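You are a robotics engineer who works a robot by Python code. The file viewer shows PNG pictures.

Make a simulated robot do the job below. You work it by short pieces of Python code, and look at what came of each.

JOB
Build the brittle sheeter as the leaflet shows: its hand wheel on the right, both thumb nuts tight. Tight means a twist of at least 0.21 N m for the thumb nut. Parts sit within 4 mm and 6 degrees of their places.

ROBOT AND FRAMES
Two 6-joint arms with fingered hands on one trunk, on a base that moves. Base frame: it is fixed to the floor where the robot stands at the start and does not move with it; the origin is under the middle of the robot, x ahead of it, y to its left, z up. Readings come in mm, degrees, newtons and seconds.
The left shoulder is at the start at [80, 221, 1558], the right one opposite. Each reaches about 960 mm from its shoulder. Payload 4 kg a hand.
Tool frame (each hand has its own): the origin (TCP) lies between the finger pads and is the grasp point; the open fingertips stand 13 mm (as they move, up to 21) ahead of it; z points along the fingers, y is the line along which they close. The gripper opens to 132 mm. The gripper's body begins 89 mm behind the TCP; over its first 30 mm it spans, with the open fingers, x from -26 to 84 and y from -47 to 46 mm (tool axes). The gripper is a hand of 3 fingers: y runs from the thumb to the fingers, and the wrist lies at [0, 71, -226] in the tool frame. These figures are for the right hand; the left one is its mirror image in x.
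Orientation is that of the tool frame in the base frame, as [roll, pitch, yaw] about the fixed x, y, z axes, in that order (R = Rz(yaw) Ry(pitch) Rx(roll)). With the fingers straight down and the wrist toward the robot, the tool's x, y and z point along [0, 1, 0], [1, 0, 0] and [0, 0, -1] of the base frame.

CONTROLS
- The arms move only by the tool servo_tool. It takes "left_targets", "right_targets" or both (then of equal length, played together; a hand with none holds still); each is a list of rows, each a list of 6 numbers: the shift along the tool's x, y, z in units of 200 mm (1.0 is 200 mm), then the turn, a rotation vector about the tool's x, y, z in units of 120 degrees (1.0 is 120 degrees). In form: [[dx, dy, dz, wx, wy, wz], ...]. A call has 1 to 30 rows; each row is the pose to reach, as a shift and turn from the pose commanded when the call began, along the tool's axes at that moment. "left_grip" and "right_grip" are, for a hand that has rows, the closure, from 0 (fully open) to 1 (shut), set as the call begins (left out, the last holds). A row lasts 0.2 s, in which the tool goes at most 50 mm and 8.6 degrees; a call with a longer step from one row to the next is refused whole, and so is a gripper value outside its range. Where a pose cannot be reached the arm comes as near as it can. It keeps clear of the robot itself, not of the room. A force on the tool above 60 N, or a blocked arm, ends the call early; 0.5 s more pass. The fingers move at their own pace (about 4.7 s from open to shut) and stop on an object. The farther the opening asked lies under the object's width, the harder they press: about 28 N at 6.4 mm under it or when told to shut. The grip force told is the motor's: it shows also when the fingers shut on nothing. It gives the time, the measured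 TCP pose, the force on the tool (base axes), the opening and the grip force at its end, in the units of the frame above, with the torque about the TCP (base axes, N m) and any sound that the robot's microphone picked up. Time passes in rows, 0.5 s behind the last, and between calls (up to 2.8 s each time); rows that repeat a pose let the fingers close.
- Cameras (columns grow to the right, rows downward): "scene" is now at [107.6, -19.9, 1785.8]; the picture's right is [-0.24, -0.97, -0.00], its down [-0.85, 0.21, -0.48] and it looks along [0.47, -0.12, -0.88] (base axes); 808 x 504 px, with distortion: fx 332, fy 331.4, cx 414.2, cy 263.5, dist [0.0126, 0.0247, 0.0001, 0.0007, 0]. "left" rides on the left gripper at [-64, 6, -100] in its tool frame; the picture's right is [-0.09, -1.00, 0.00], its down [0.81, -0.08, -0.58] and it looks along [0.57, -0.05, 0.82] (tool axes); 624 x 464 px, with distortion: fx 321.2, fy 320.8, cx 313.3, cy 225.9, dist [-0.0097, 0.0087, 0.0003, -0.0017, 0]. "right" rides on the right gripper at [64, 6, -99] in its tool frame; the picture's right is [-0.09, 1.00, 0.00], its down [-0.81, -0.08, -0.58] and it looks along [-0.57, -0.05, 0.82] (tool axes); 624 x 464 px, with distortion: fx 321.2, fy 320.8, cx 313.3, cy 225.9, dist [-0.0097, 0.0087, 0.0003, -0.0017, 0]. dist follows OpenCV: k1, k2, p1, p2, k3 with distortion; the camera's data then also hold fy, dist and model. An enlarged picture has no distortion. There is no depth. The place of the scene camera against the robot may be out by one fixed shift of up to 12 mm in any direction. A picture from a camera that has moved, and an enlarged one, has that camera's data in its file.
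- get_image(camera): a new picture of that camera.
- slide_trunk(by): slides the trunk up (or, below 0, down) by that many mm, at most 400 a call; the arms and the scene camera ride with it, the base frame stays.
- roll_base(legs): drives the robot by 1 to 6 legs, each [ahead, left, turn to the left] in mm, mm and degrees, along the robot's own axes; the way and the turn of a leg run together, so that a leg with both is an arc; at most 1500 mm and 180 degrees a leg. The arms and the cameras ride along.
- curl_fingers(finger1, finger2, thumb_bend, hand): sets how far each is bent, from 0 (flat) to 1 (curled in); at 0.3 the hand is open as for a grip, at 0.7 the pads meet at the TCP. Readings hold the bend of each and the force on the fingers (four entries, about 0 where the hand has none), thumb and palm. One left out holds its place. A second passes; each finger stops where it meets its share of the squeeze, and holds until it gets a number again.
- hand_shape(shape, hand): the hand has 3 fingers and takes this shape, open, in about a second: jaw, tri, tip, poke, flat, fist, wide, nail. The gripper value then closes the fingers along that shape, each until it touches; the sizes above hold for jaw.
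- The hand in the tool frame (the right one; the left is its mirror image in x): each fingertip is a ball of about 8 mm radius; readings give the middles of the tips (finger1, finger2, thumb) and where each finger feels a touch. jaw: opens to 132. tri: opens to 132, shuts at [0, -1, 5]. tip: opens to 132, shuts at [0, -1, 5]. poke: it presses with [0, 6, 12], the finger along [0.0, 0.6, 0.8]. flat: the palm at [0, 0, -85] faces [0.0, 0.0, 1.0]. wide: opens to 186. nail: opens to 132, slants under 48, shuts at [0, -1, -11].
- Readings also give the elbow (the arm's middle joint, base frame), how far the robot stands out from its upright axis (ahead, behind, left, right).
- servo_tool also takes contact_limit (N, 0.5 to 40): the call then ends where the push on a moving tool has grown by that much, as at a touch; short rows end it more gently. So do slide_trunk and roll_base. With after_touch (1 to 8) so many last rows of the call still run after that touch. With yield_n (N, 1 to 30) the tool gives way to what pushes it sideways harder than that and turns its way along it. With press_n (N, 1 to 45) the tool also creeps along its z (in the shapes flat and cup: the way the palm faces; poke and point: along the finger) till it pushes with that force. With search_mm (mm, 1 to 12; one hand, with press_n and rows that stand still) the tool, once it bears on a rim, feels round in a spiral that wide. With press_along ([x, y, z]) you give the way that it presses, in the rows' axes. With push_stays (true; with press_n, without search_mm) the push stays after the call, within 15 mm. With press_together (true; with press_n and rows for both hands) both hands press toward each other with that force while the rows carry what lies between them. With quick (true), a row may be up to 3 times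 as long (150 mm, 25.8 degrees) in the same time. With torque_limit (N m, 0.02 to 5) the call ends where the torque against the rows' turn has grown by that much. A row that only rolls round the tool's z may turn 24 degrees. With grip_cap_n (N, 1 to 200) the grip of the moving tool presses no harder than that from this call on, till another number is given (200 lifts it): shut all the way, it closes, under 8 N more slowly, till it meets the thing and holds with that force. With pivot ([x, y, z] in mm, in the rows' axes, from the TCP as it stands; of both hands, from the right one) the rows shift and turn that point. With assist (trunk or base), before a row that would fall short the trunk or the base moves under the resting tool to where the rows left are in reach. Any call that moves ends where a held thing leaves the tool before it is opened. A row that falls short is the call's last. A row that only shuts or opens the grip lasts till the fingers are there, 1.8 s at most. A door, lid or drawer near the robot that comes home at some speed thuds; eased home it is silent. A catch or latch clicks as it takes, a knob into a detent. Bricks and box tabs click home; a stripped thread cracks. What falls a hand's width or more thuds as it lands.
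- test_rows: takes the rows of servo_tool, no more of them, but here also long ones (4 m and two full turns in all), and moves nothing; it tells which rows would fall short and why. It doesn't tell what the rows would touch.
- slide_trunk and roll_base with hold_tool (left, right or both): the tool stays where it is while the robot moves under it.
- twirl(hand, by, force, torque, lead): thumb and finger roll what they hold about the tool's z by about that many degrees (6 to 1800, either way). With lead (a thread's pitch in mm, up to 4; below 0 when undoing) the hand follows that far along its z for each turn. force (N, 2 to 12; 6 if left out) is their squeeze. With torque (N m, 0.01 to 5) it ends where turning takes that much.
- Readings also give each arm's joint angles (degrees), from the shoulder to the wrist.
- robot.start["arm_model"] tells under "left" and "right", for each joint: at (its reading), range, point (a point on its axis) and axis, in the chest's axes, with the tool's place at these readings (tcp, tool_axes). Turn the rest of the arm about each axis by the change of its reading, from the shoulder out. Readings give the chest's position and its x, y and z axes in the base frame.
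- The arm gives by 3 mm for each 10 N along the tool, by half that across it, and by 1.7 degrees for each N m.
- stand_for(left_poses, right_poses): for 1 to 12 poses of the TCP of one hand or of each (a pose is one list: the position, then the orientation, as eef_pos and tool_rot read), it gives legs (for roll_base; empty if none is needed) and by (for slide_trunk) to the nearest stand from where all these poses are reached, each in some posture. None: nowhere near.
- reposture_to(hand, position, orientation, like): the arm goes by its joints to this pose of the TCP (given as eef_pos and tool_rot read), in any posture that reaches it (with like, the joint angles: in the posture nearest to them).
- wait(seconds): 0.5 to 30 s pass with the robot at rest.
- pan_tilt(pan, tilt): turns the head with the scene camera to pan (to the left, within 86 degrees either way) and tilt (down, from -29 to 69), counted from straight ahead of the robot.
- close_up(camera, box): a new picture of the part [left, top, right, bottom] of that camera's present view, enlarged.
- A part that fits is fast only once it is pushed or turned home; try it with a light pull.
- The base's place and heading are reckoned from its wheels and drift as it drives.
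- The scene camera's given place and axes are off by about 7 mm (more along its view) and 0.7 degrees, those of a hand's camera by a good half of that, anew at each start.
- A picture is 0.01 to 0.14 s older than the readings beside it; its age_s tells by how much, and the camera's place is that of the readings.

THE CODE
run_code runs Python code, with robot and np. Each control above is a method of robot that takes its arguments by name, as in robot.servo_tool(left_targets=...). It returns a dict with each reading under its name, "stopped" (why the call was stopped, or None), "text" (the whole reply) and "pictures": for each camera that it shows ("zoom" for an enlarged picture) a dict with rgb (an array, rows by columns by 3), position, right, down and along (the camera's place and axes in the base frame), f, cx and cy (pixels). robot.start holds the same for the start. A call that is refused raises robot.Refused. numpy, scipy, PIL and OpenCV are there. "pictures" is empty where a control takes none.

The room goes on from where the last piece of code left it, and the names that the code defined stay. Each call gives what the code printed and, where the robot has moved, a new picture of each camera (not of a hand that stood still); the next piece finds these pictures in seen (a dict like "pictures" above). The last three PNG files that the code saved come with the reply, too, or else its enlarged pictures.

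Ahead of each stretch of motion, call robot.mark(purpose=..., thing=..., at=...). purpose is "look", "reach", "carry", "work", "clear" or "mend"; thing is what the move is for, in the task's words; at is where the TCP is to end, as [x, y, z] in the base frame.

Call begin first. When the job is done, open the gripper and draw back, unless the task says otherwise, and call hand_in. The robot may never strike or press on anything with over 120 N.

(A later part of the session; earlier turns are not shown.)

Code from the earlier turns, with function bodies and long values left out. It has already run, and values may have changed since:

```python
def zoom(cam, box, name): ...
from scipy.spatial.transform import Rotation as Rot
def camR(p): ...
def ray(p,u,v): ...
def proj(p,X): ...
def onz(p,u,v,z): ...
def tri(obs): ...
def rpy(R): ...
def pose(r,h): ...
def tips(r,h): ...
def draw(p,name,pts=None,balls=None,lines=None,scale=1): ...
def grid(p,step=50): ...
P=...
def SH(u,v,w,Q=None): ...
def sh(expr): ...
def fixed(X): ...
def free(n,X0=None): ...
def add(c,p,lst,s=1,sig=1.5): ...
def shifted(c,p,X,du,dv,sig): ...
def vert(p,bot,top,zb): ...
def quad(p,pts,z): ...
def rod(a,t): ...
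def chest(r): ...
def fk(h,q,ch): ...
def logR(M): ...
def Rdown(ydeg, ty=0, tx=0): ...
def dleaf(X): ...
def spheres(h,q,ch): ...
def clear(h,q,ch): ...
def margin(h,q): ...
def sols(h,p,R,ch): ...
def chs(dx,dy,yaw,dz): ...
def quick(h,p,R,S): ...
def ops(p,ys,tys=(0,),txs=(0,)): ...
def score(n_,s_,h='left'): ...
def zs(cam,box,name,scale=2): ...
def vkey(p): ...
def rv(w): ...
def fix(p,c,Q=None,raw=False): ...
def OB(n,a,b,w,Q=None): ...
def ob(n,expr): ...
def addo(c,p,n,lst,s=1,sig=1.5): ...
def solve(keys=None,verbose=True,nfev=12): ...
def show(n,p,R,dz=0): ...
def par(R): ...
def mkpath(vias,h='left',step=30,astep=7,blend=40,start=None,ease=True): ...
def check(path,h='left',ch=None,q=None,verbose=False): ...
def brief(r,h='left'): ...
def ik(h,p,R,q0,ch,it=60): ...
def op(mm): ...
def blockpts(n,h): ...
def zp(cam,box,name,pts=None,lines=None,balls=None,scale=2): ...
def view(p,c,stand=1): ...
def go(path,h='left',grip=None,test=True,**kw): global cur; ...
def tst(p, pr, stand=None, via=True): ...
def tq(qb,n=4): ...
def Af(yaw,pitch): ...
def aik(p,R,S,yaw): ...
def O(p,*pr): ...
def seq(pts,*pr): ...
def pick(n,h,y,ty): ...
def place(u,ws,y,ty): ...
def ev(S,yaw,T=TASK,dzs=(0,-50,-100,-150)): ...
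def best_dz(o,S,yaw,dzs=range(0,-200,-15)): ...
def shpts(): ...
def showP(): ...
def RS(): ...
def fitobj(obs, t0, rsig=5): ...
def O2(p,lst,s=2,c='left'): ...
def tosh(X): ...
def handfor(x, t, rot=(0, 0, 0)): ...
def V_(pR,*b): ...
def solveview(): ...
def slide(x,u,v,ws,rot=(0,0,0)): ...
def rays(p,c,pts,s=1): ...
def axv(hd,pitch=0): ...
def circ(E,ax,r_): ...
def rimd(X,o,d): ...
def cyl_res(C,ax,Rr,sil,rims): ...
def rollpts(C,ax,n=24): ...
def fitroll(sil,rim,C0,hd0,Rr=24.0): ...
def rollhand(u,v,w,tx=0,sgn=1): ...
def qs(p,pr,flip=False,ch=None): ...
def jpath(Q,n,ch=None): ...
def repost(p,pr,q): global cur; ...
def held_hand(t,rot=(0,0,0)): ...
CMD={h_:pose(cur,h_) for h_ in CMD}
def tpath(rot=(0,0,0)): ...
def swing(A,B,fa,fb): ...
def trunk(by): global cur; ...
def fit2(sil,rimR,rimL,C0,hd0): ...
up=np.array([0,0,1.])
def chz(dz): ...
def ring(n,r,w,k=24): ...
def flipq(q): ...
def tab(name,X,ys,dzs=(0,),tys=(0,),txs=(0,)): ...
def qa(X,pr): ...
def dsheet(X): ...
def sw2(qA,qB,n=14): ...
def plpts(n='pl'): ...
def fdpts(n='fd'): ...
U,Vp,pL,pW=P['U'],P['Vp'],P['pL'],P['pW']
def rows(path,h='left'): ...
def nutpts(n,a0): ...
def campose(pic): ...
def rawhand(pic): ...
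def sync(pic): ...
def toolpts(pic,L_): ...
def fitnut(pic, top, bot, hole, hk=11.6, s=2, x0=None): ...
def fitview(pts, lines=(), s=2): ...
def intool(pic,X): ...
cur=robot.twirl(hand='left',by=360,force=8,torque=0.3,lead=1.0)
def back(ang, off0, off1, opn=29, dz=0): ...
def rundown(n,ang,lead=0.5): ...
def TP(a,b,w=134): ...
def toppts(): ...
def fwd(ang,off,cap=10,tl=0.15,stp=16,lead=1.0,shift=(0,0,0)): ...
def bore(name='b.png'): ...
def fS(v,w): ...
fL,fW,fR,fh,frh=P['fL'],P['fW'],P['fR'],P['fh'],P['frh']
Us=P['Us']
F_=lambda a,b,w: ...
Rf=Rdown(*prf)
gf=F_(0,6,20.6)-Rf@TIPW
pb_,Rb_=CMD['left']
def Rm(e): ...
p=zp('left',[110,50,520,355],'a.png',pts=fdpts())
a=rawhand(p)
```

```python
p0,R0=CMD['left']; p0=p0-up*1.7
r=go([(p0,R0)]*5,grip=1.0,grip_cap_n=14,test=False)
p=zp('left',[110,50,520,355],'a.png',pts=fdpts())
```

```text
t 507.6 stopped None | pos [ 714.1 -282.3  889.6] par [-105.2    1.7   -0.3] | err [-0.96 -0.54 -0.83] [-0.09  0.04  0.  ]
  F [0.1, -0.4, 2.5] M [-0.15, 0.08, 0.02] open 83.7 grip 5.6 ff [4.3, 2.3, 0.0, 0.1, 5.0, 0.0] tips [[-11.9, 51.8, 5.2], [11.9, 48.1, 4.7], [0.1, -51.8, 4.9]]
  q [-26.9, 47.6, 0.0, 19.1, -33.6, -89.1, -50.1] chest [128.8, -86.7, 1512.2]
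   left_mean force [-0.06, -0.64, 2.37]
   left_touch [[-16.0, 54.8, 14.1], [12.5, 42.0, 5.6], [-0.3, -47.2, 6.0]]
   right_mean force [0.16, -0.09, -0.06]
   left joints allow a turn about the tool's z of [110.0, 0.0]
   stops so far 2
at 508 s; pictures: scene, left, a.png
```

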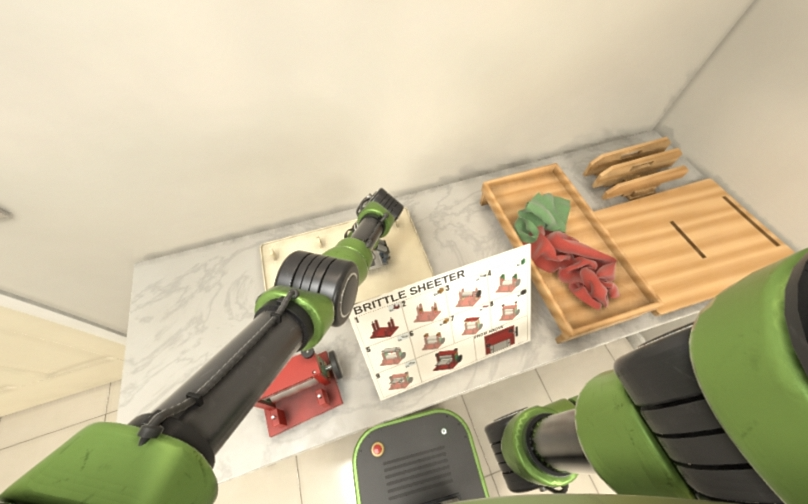

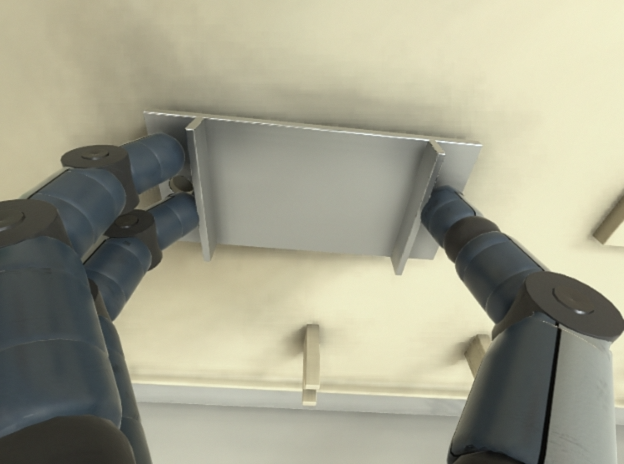

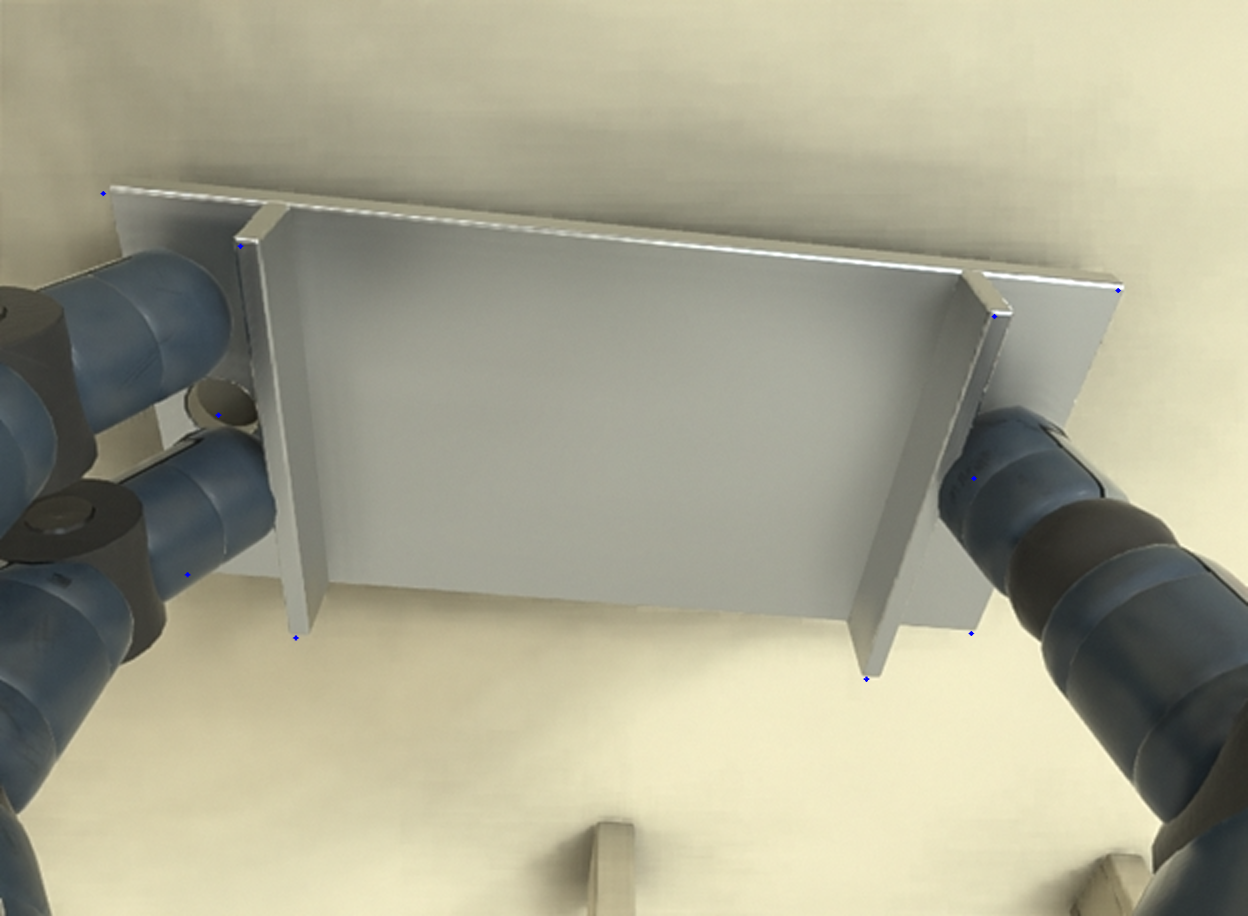

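```python
p0,R0=CMD['left']
robot.mark(purpose='carry',thing='feed table',at=fS(0,68).tolist())
r=go([(p0+up*d,R0) for d in (0.8,1.2,1.6,2.5,4)],test=False)
p=zp('left',[110,50,520,355],'a.png',pts=fdpts())
```

```text
t 509.1 stopped None | pos [ 714.5 -281.9  892.4] par [-105.2    1.7   -0.2] | err [-0.28  0.02 -1.78] [0.03 0.   0.01]
  F [-0.6, -0.2, -2.5] M [-0.01, 0.0, 0.02] open 80.6 grip 14.1 ff [5.6, 8.2, 0.0, 0.0, 14.1, 0.0] tips [[-13.0, 47.6, 5.2], [11.9, 48.1, 4.7], [-0.1, -50.1, 3.9]]
  q [-26.9, 45.6, 0.0, 23.6, -33.8, -91.3, -51.4] chest [129.4, -86.8, 1512.2]
   left_touch [[-12.3, 43.3, 4.6], [10.4, 42.1, 5.4], [0.3, -44.1, 3.9]]
   left joints allow a turn about the tool's z of [110.0, 0.0]
   stops so far 2
at 509 s; pictures: scene, left, a.png
```

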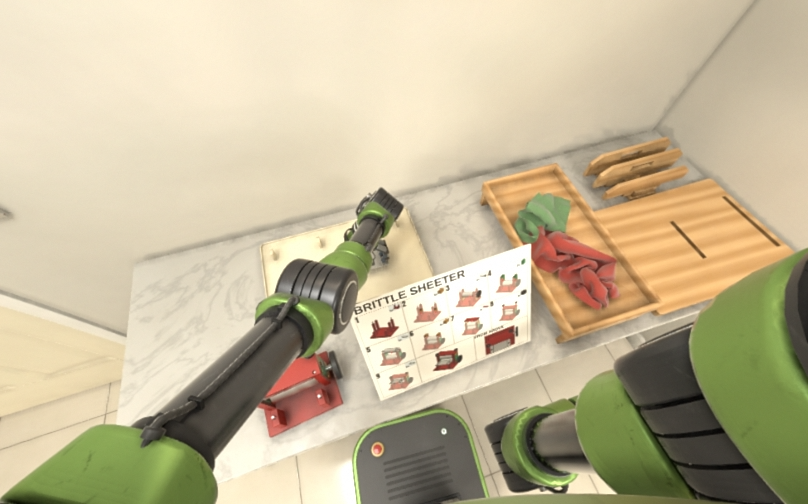

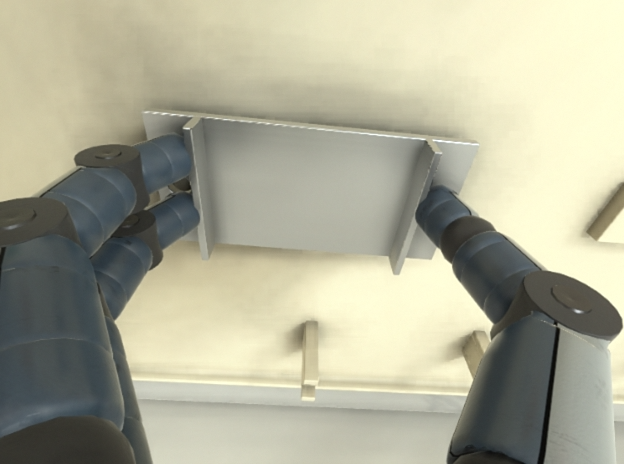

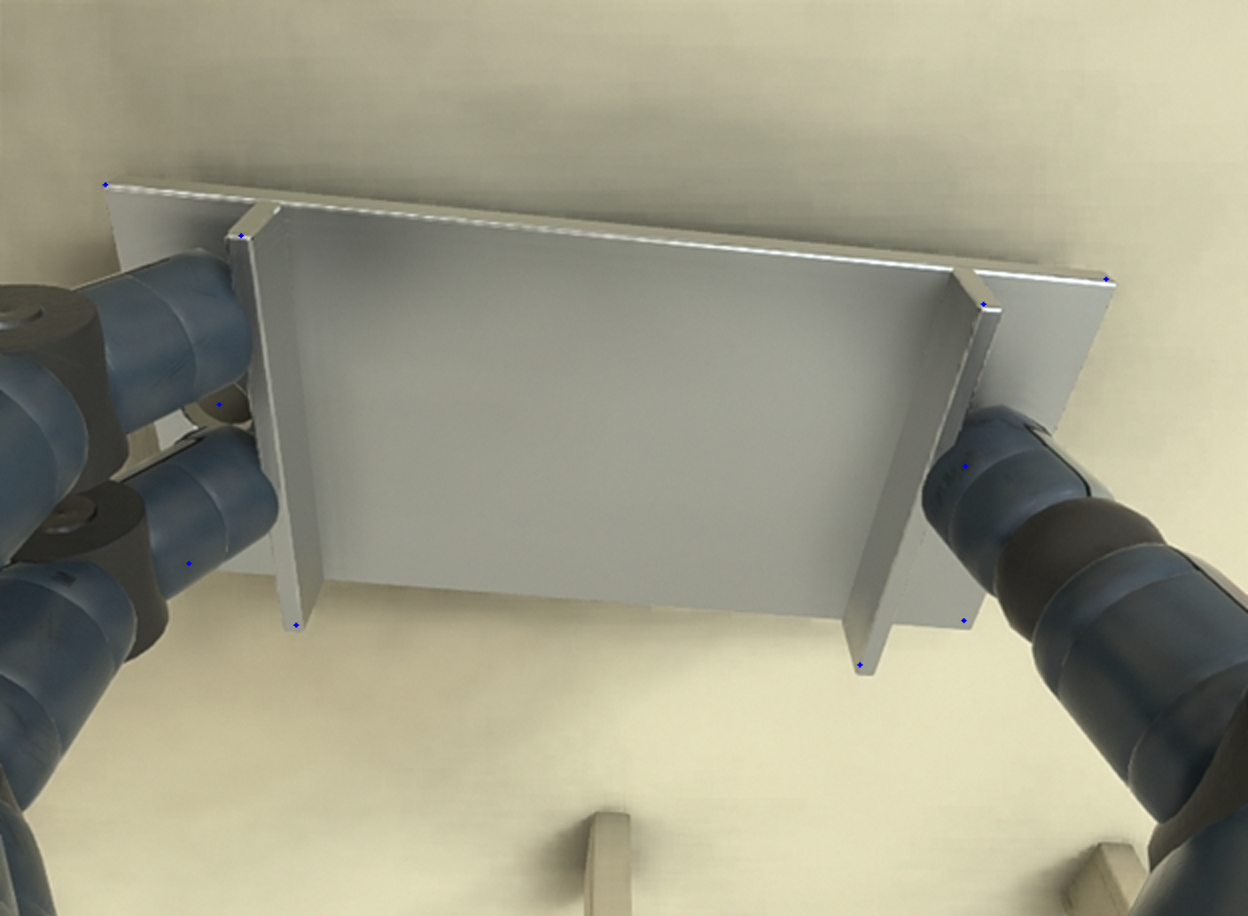

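```python
trunk(75)
p=zp('left',[110,50,520,355],'a.png')
ft=4.0; rh=ft+frh-fh
def tabobs(p,L_): return O2(p,[(l,u,v) for l,(u,v) in zip([(fL,-fW,ft),(-fL,-fW,ft),(-fL,fW,ft),(fR,-fW,rh),(-fR,-fW,rh),(fR,fW,rh),(-fR,fW,rh)],L_)])
a=rawhand(p); CMD['left']=(a[0],CMD['left'][1])
x=fitobj(tabobs(p,[(106,186),(1117,286),(971,630),(241,238),(991,311),(294,631),(865,675)]),tosh(F_(0,0,85)),rsig=20)
Vs=P['Vs']
def HF(u,v,w,yaw=0): return handfor(x,(u,v,w),(0,0,yaw))
path=mkpath([([700,-110,1030],(243,1,-1),60),V_(HF(0,60,166,-10),40),V_(HF(0,Vs-24,163,-5),18),V_(HF(0,Vs-20,104,-1),12),V_(HF(0,Vs-2,84))],step=30)
q=check(path)
def dparts(X):
    s=np.array([tosh(a) for a in X]); d=[]
    for lo,hi in [((-81,-29,124),(80,30,134)),((-80,-29,0),(-56,29,126)),((56,-29,0),(80,29,126)),((-56,-24,20),(56,24,122)),((-60,-78,0),(-44,-42,67)),((44,-78,0),(60,-42,67))]:
        d.append(np.linalg.norm(np.maximum(0,np.maximum(np.array(lo)-s,s-np.array(hi))),axis=1))
    for cu,cv,r_,w0,w1 in [(-U,-Vp,14,134,150),(U,Vp,14,134,150),(Us,Vs,4,60,75),(-Us,Vs,4,60,75)]:
        d.append(np.hypot(np.maximum(0,np.hypot(s[:,0]-cu,s[:,1]-cv)-r_),np.maximum(0,np.maximum(w0-s[:,2],s[:,2]-w1))))
    return np.min(d,axis=0)
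p0,R0=CMD['left']
TL=np.array([R0.T@(SH(*(x[:3]+rv(x[3:])@np.array([u,v,w])))-p0) for u in (-fL,-Us,0,Us,fL) for v in np.linspace(-fW,fW,9) for w in (0,ft)])
FL=np.array([[sx,sy,z] for sx,sy,z in [(28,66,-22),(28,66,-45),(28,55,-70),(14,-68,-22),(14,-68,-45),(14,-55,-70)]],float)
dense=[(a[0]*(1-t)+b[0]*t,b[1]) for a,b in zip(path[:-1],path[1:]) for t in (0.5,1)]
print([(round(dparts(TL@R_.T+p_).min()),round(dparts(FL@R_.T+p_).min())) for p_,R_ in dense[-26:]])
print(robot.test_rows(left_targets=rows(path))['text'],par(path[-1][1]))
```

```text
t 510.7 stopped None | pos [ 716.  -280.4  967.5] par [-105.2    1.7   -0.2] | err [0. 0. 0.] [0. 0. 0.]
  F [-0.7, -0.8, -1.8] M [0.0, 0.01, 0.01] open 80.6 grip 13.4 ff [5.6, 8.2, 0.1, 0.1, 14.4, 0.1] tips [[-13.0, 47.6, 5.2], [11.9, 48.1, 4.7], [-0.1, -50.1, 3.9]]
  q [-26.9, 45.0, 0.0, 24.9, -33.8, -91.9, -51.8] chest [130.6, -87.7, 1587.5]
   left_touch [[-11.5, 43.4, 5.4], [12.1, 41.6, 5.0], [-0.1, -44.3, 4.2]]
   stops so far 2
[-840.0, 0.0]
obj [275.66 262.25  89.32   0.31   0.61  -5.66] sd [0.1  0.14 0.2  0.32 0.32 0.16] res [-0.1  0.1 -0.2 -0.  -0.3  0.4 -0.2 -0.1  0.4 -0.2  0.6 -0.2 -0.2  0. ]
rows 22 ik_err 0.1 leaflet 65 limit 2.6 maxdq 14
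[(91, 150), (77, 137), (64, 125), (50, 113), (38, 102), (27, 91), (17, 82), (14, 73), (15, 66), (15, 60), (15, 57), (15, 56), (15, 56), (15, 55), (14, 53), (14, 53), (14, 52), (13, 55), (9, 50), (15, 46), (16, 39), (21, 34), (17, 27), (11, 20), (8, 15), (4, 11)]
every row is in reach
left fingertips at the last pose, as now bent (base frame): [[420.0, -1.0, 957.0], [444.0, -5.0, 957.0], [448.0, 93.0, 956.0]] [-99.52   1.42  -0.82]
at 511 s; pictures: scene, right, left, a.png
```

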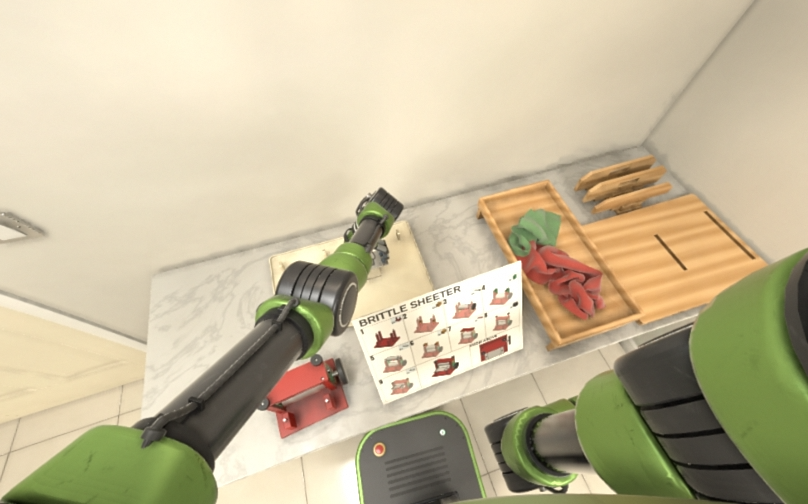

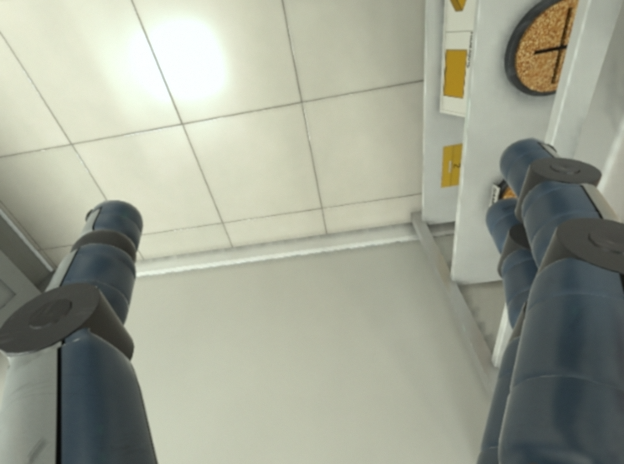

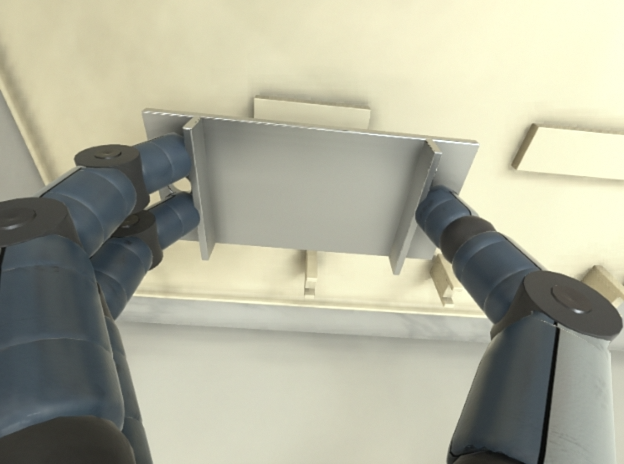

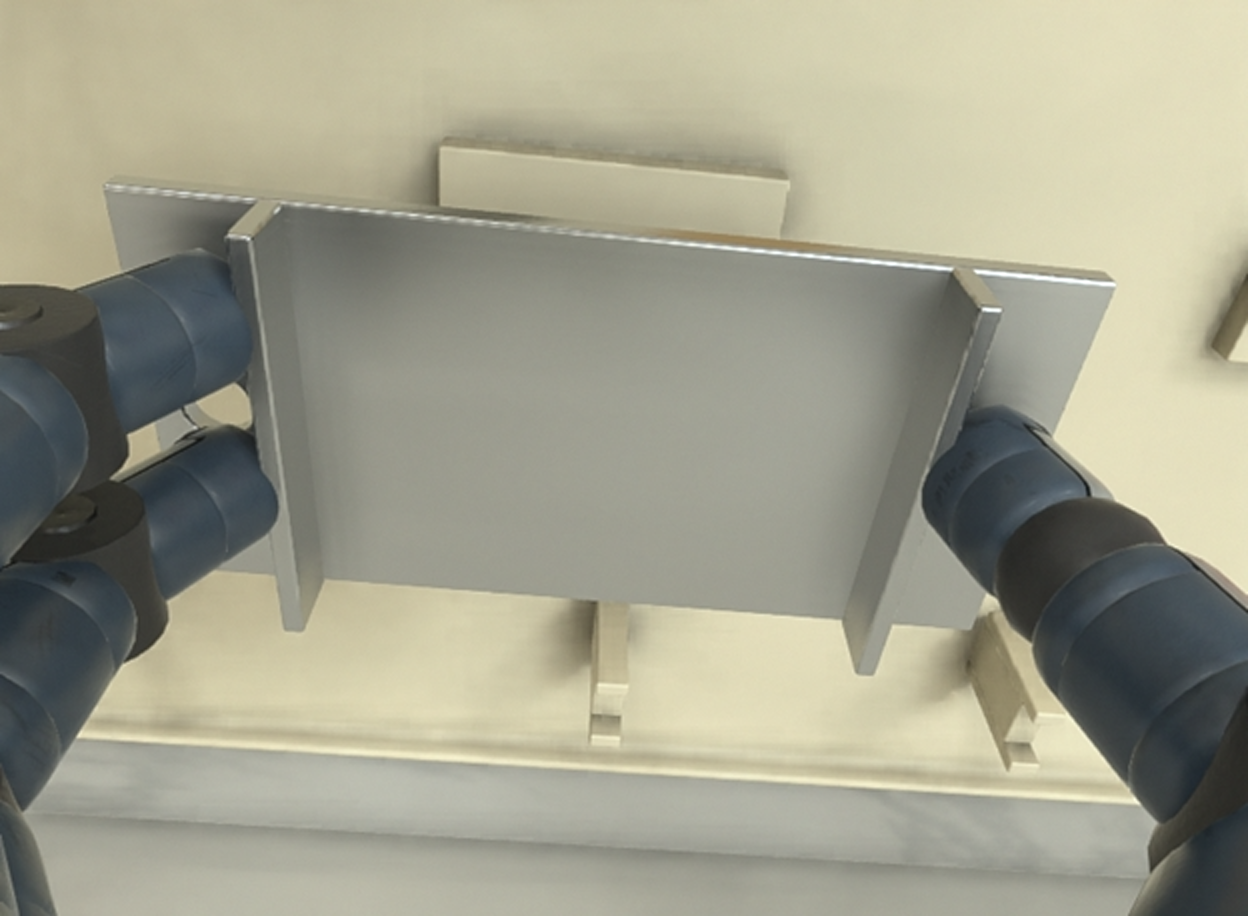

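```python
path=mkpath([([700,-110,1030],(243,1,-1),60),V_(HF(0,60,169,-10),40),V_(HF(0,Vs-32,166,-6),18),V_(HF(0,Vs-26,108,-2),14),V_(HF(0,Vs-7,86))],step=28)
q=check(path)
dense=[(a[0]*(1-t)+b[0]*t,b[1]) for a,b in zip(path[:-1],path[1:]) for t in (0.5,1)]
cl=[round(dparts(TL@R_.T+p_).min()) for p_,R_ in dense[-26:]]; print(cl)
assert min(cl[:-2])>=12
r=go(path)
p=zp('left',[60,0,560,372],'a.png',pts=toppts())
pw_=zp('left',[100,230,540,463],'b.png',pts=toppts())
ps=zp('scene',[245,350,375,450],'c.png',pts=toppts(),scale=1.6)
```

```text
rows 24 ik_err 0.2 leaflet 65 limit 2.0 maxdq 13
[59, 47, 36, 26, 19, 17, 18, 18, 18, 18, 18, 18, 17, 17, 17, 17, 16, 20, 19, 21, 21, 25, 21, 15, 13, 9]
t 517.0 stopped None | pos [432.4  43.4 964. ] par [-99.9   1.6  -1.1] | err [-3.31 -0.16 -1.83] [-0.3  -0.13 -0.38]
  F [0.3, 0.2, -2.4] M [0.01, 0.0, 0.02] open 80.5 grip 14.0 ff [5.6, 8.2, 0.0, 0.0, 14.6, 0.0] tips [[-13.0, 47.6, 5.2], [11.9, 48.1, 4.7], [-0.1, -50.1, 3.9]]
  q [-20.4, -31.0, 0.0, 118.1, -34.9, -105.3, -62.5] chest [127.8, -85.4, 1586.6]
   left_touch [[-11.2, 42.2, 4.8], [12.4, 43.7, 5.6], [0.3, -44.1, 5.1]]
   left joints allow a turn about the tool's z of [80.0, -20.0]
   stops so far 2
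at 517 s; pictures: scene, left, a.png, b.png, c.png
```

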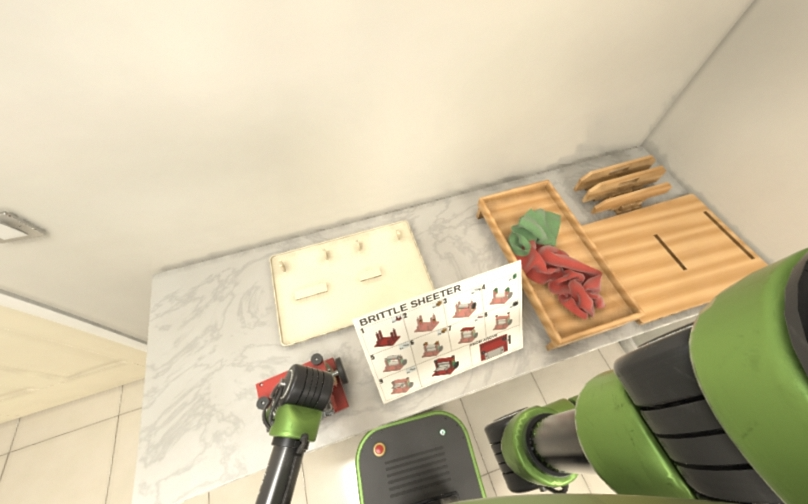

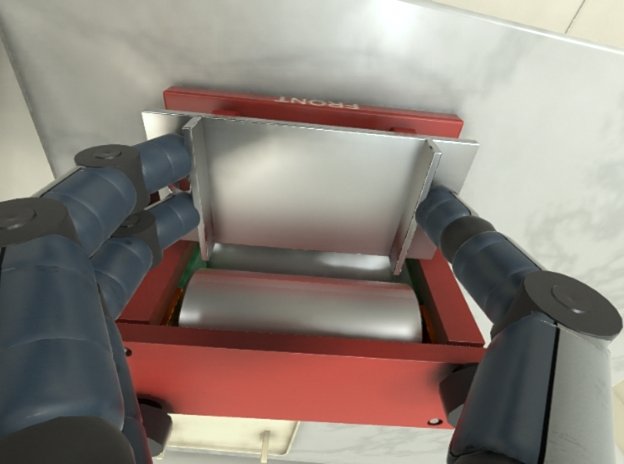

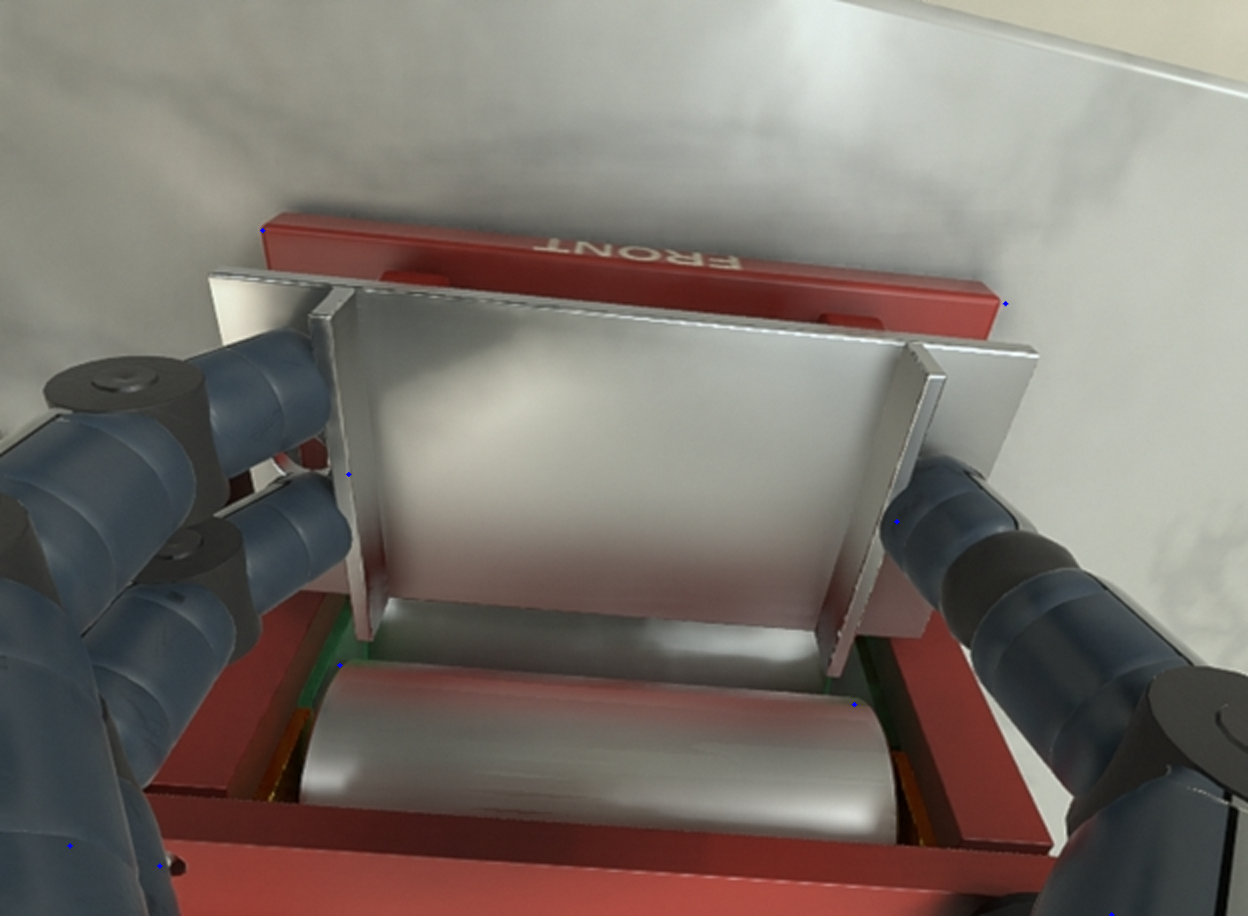

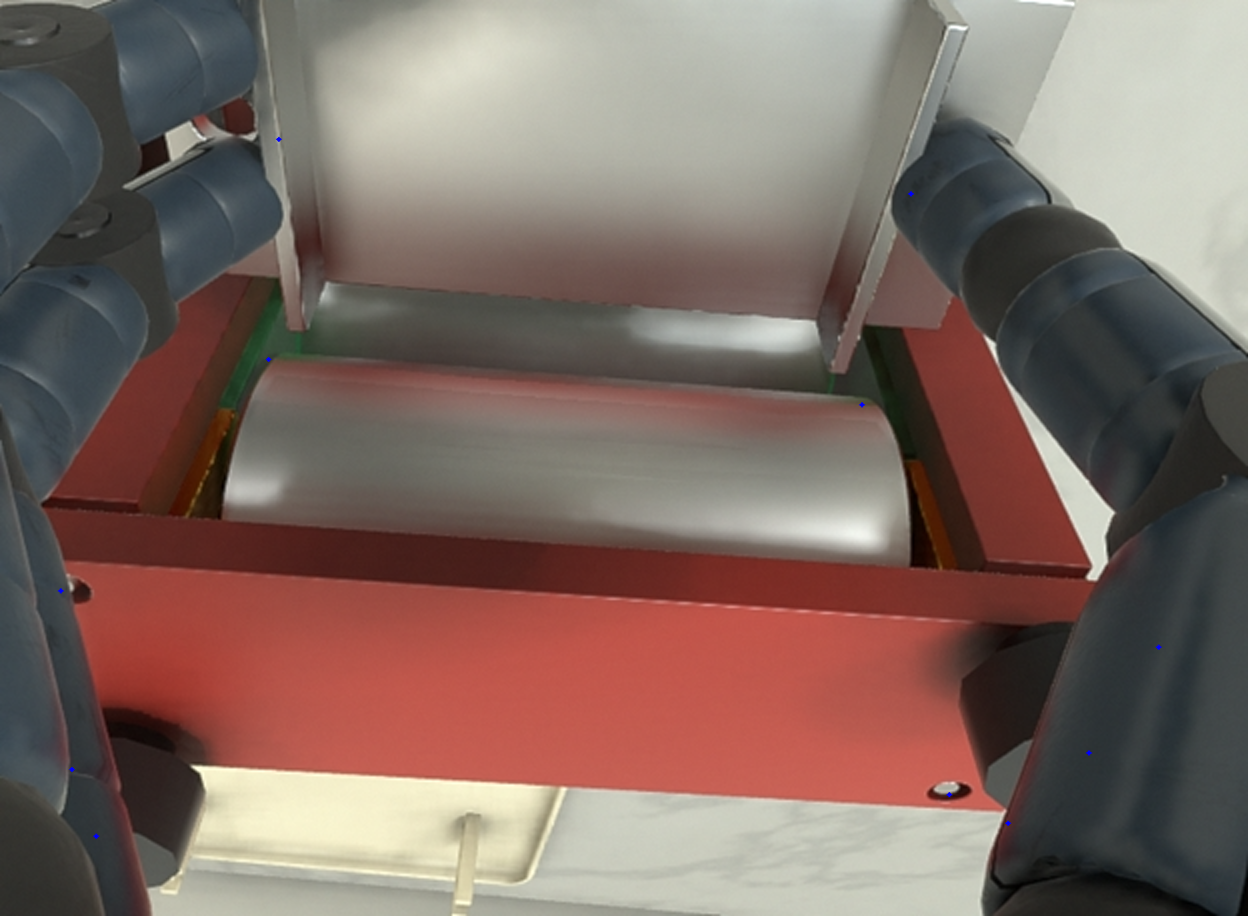

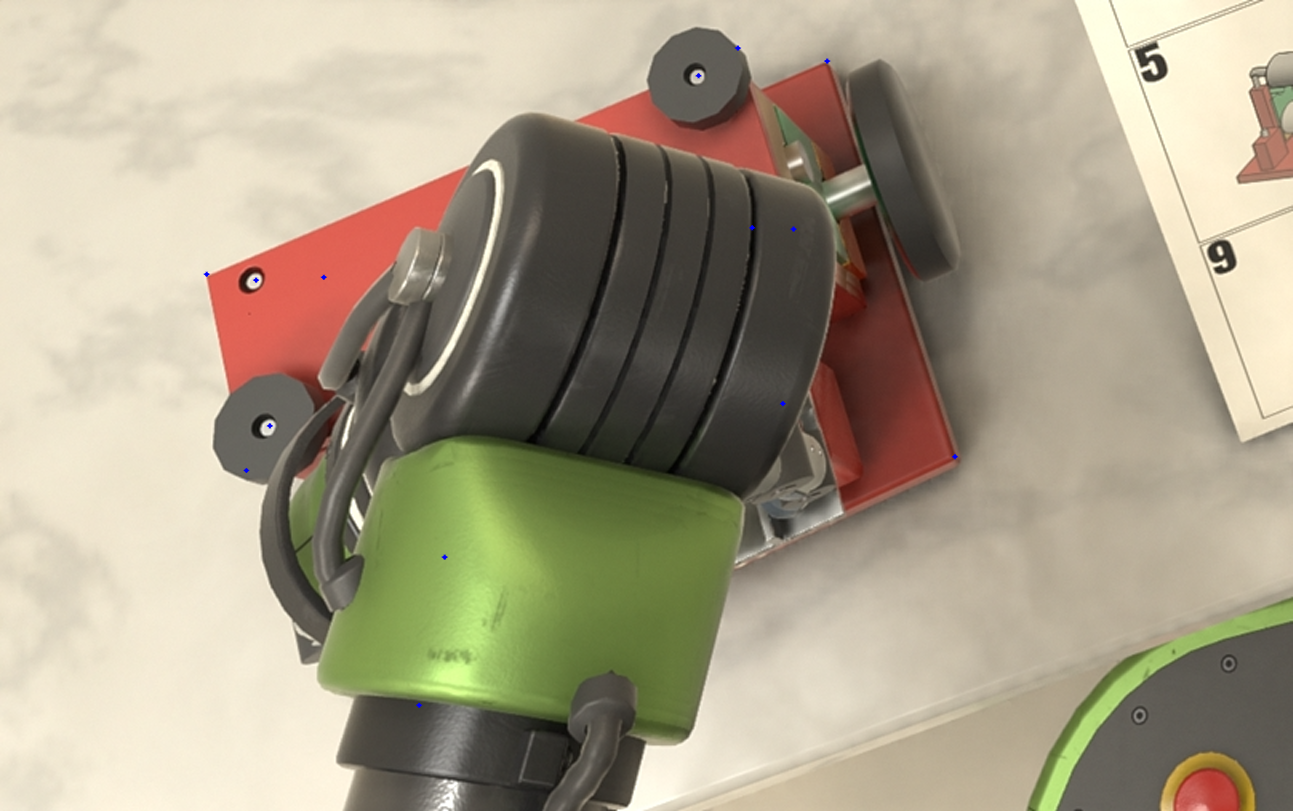

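```python
Bu,Bf,hb,pwd,Vo,H=P['Bu'],P['Bf'],P['hb'],P['pw'],P['Vo'],P['H']
fitview([(p,SH(Bu,Bf,hb),261,227,0.8),(p,SH(-Bu,Bf,hb),1003,299,0.8),(pw_,SH(-U,Vp,P['Hp']),946,789,0.8),(pw_,SH(U-pwd,-Vo,H),138,504,1),(pw_,SH(-U+pwd,-Vo,H),984,563,1),(pw_,SH(-U-pwd,-Vo,H),1090,569,1)],
        [(pw_,TP(-pL,-pW),TP(pL,-pW),100,561,1),(pw_,TP(-pL,-pW),TP(pL,-pW),900,616,1),(pw_,TP(-pL,pW),TP(pL,pW),250,769,1)])
pt_=robot.close_up(camera='left',box=[110,50,520,355])['pictures']['zoom']
TOB=[(106,186),(1117,286),(971,630),(241,238),(991,311),(294,631),(865,675)]
x=fitobj(tabobs(pt_,TOB),[0,Vs,85],rsig=20)
x1=fitobj(tabobs(p,[(208,276),(1040,357),(921,638),(320,317),(936,378),(365,640),(834,677)]),[0,Vs,85],rsig=20)
print(Vs,par(handfor(x,(0,Vs,78))[1]))
```

```text
view [ 0.54  0.49  1.01 -0.13  0.03 -0.02] sd [0.21 0.19 0.16 0.09 0.11 0.11] res [ 0.8 -0.2  0.1  0.6 -0.7 -1.  -0.1 -2.7  0.2 -2.   0.4 -1.2  2.9  2.7  0.9]
obj [  1.49 -70.02  85.     0.16  -0.38  -0.28] sd [0.1  0.14 0.2  0.32 0.32 0.16] res [-0.1  0.1 -0.2 -0.  -0.3  0.4 -0.2 -0.1  0.4 -0.2  0.6 -0.1 -0.2  0.1]
obj [  1.6  -70.12  85.09  -0.03  -0.35  -0.18] sd [0.12 0.17 0.25 0.39 0.39 0.19] res [ 0.3 -0.2  0.  -0.3 -0.5  0.8 -0.3  0.6  0.5 -0.4  0.2  0.  -0.5 -0.4]
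-59.869874829987914 [-99.6    1.47  -0.9 ]
at 517 s; pictures: 797_zoom.png
```

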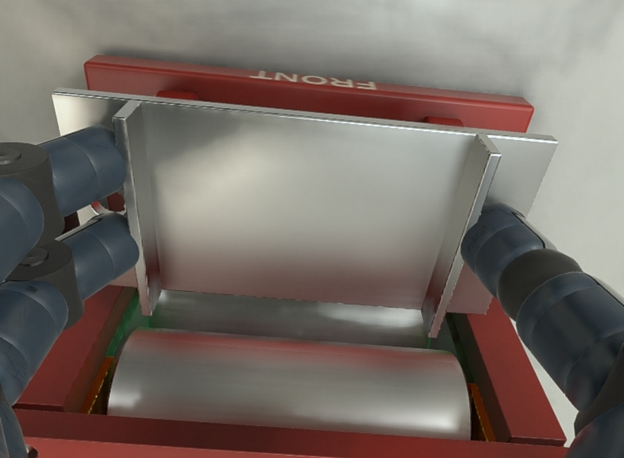

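```python
x[3:]=[0.1,-0.3,-0.25]
path=[handfor(x,(1,Vs-7,83.5)),handfor(x,(0.3,Vs-3,81)),handfor(x,(0,Vs-0.8,79)),handfor(x,(0,Vs-0.4,78))]
r=go(path)
p=zp('left',[110,50,520,355],'a.png',pts=toppts())
pw_=zp('left',[100,230,540,463],'b.png',pts=toppts())
pd=zp('left',[150,160,214,208],'c.png',pts=[SH(Us+4*np.cos(t),Vs+4*np.sin(t),73.5) for t in np.arange(0,6.28,0.3)]+[SH(Us,Vs,75)],scale=1)
```

```text
t 518.1 stopped None | pos [445.3  44.9 956.8] par [-99.3   1.6  -0.5] | err [ 3.09  2.4  -1.02] [ 0.46 -0.15  0.34]
  F [0.3, -1.0, -3.7] M [0.0, 0.05, 0.01] open 80.5 grip 13.8 ff [5.6, 8.2, 0.0, 0.0, 14.5, 0.0] tips [[-13.0, 47.6, 5.2], [11.9, 48.1, 4.7], [-0.1, -50.1, 3.9]]
  q [-18.2, -29.3, 0.0, 115.9, -35.7, -104.1, -63.8] chest [128.0, -85.4, 1586.6]
   left_touch [[-12.0, 43.2, 4.6], [11.8, 41.7, 4.7], [0.3, -43.7, 4.6]]
   left joints allow a turn about the tool's z of [80.0, -20.0]
   stops so far 2
at 518 s; pictures: scene, left, a.png, b.png, c.png
```

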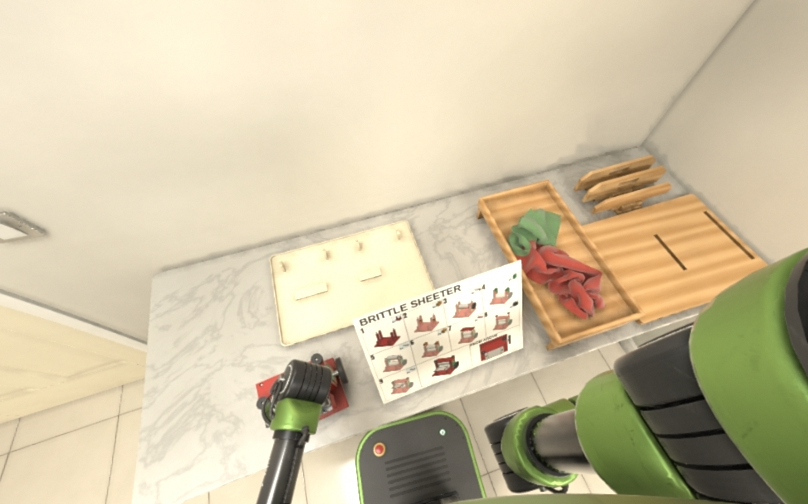

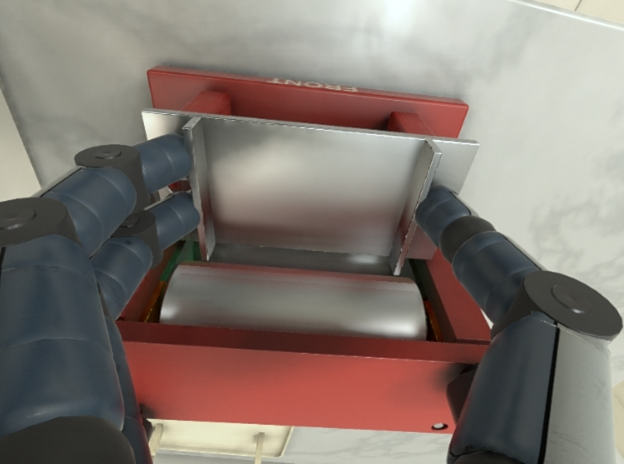

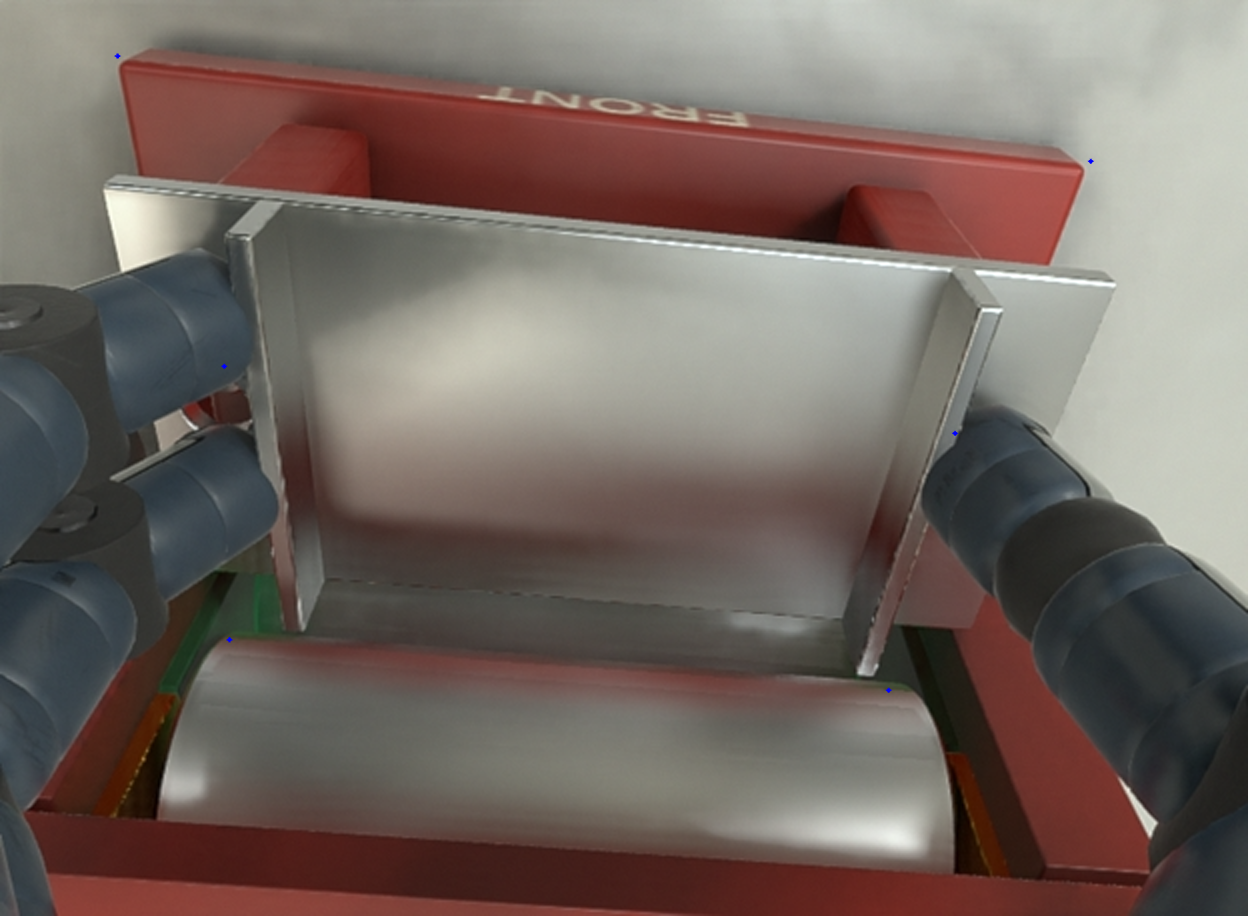

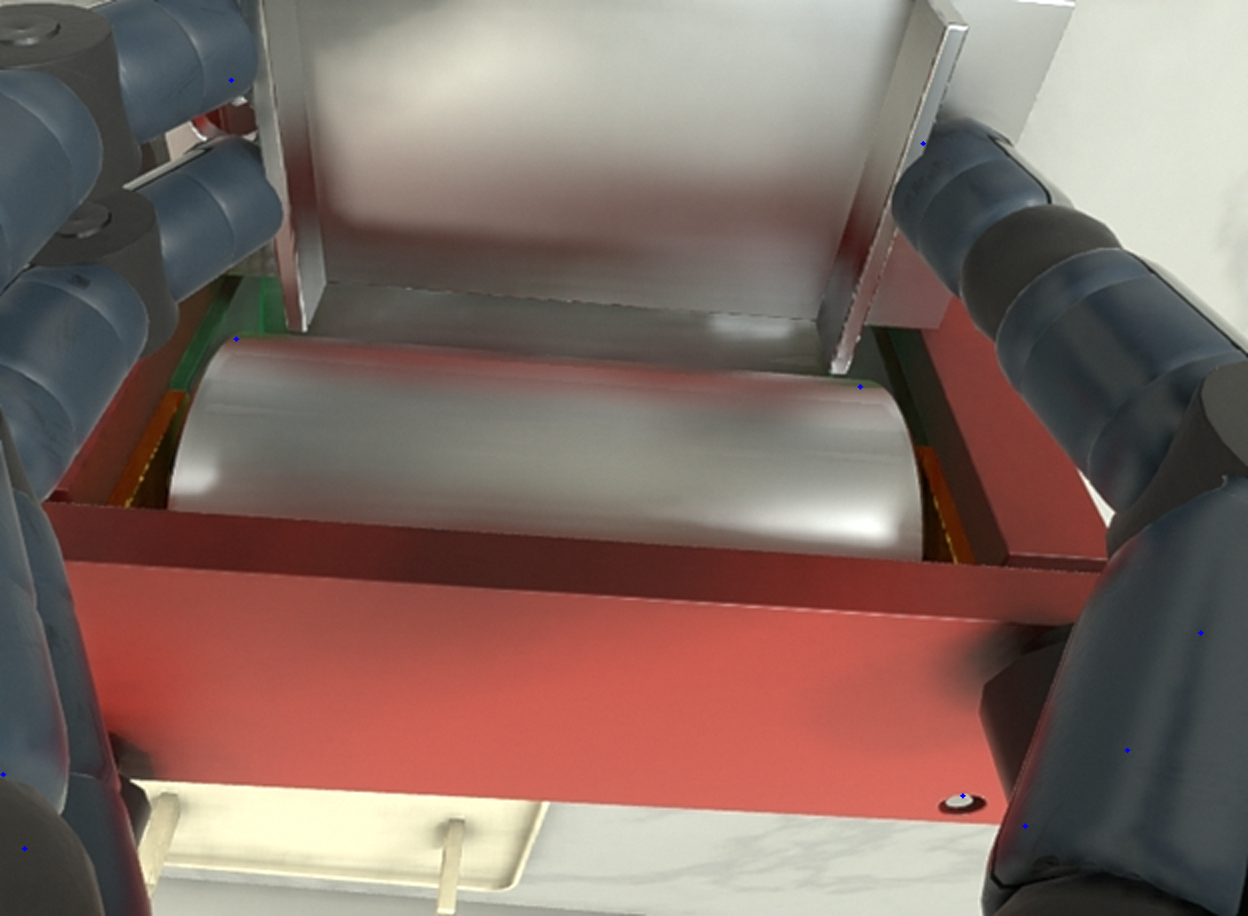

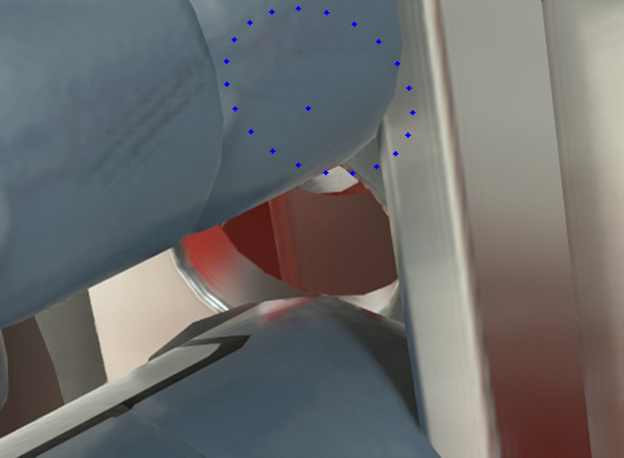

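```python
fitview([(p,SH(Bu,Bf,hb),118,62,1),(p,SH(-Bu,Bf,hb),1086,168,1),(pw_,SH(-U,Vp,P['Hp']),958,801,0.8),(pw_,SH(U-pwd,-Vo,H),70,495,1.5),(pw_,SH(-U+pwd,-Vo,H),1008,555,1.5)],
        [(pw_,TP(-pL,-pW),TP(pL,-pW),100,562,2),(pw_,TP(-pL,-pW),TP(pL,-pW),900,615,2),(pw_,TP(-pL,pW),TP(pL,pW),250,785,1.5)])
x=fitobj(tabobs(p,TOB),[0,Vs,78],rsig=20)
draw(fix(pd,'left'),'c.png',pts=[SH(Us+r_*np.cos(t),Vs+r_*np.sin(t),w) for t in np.arange(0,6.28,0.3) for r_,w in ((4,73.7),(2.8,74.9))],scale=1)
print(x[:3]-[0,Vs,0])
```

```text
view [-1.27  0.37 -0.03 -0.05 -0.02  0.04] sd [0.23 0.2  0.18 0.1  0.11 0.1 ] res [ 0.1  0.5  0.7  0.2  0.  -1.  -0.4 -2.3 -0.1 -0.9  1.8  1.3  1.6]
obj [ -1.42 -58.65  77.93   0.22   0.25   0.28] sd [0.1  0.14 0.2  0.32 0.32 0.16] res [-0.1  0.1 -0.2 -0.  -0.3  0.4 -0.2 -0.1  0.4 -0.2  0.6 -0.1 -0.2  0. ]
[-1.42  1.22 77.93]
at 518 s; pictures: c.png
```

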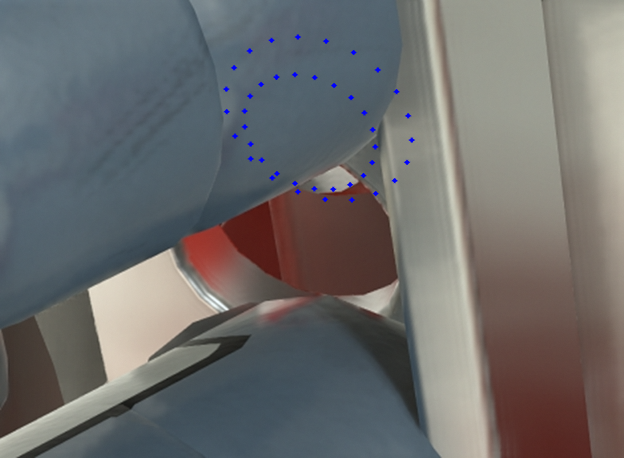

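```python
x[3:]=[0,0,0.15]
path=slide(x,-0.35,Vs+0.15,[77.3,76.3,75.2,74,72.5,71,69.8,69])
r=go(path,contact_limit=4)
p=zp('left',[110,50,520,355],'a.png',pts=toppts())
pw_=zp('left',[100,230,540,463],'b.png',pts=toppts())
pd=zp('left',[150,160,214,208],'c.png',scale=1)
```

```text
t 520.1 stopped stopped in row 8 (left hand): the force on the tool changed by as much as was asked; the commanded pose now lies on the row's line, as far along as the tool got | pos [443.   44.1 950.3] par [-99.3   1.6  -0.4] | err [0.26 1.45 1.48] [0.23 0.04 0.12]
  F [-0.7, 0.3, -2.5] M [0.02, 0.02, 0.01] open 80.8 grip 13.7 ff [6.1, 9.1, 0.0, 0.2, 15.5, 0.0] tips [[-13.0, 47.6, 5.2], [11.9, 48.1, 4.7], [-0.5, -49.0, 3.9]]
  q [-18.6, -29.1, 0.0, 114.6, -35.6, -103.4, -62.8] chest [127.8, -85.2, 1586.6]
   left_touch [[-11.9, 43.1, 4.7], [12.6, 43.4, 5.2], [-0.2, -44.0, 5.5]]
   left joints allow a turn about the tool's z of [80.0, -20.0]
   stops so far 2
   stopped in row 8 (left hand) the force on the tool changed by as much as was asked; the commanded pose now lies on the row's line, as far along as the tool got
at 520 s; pictures: scene, left, a.png, b.png, c.png
```

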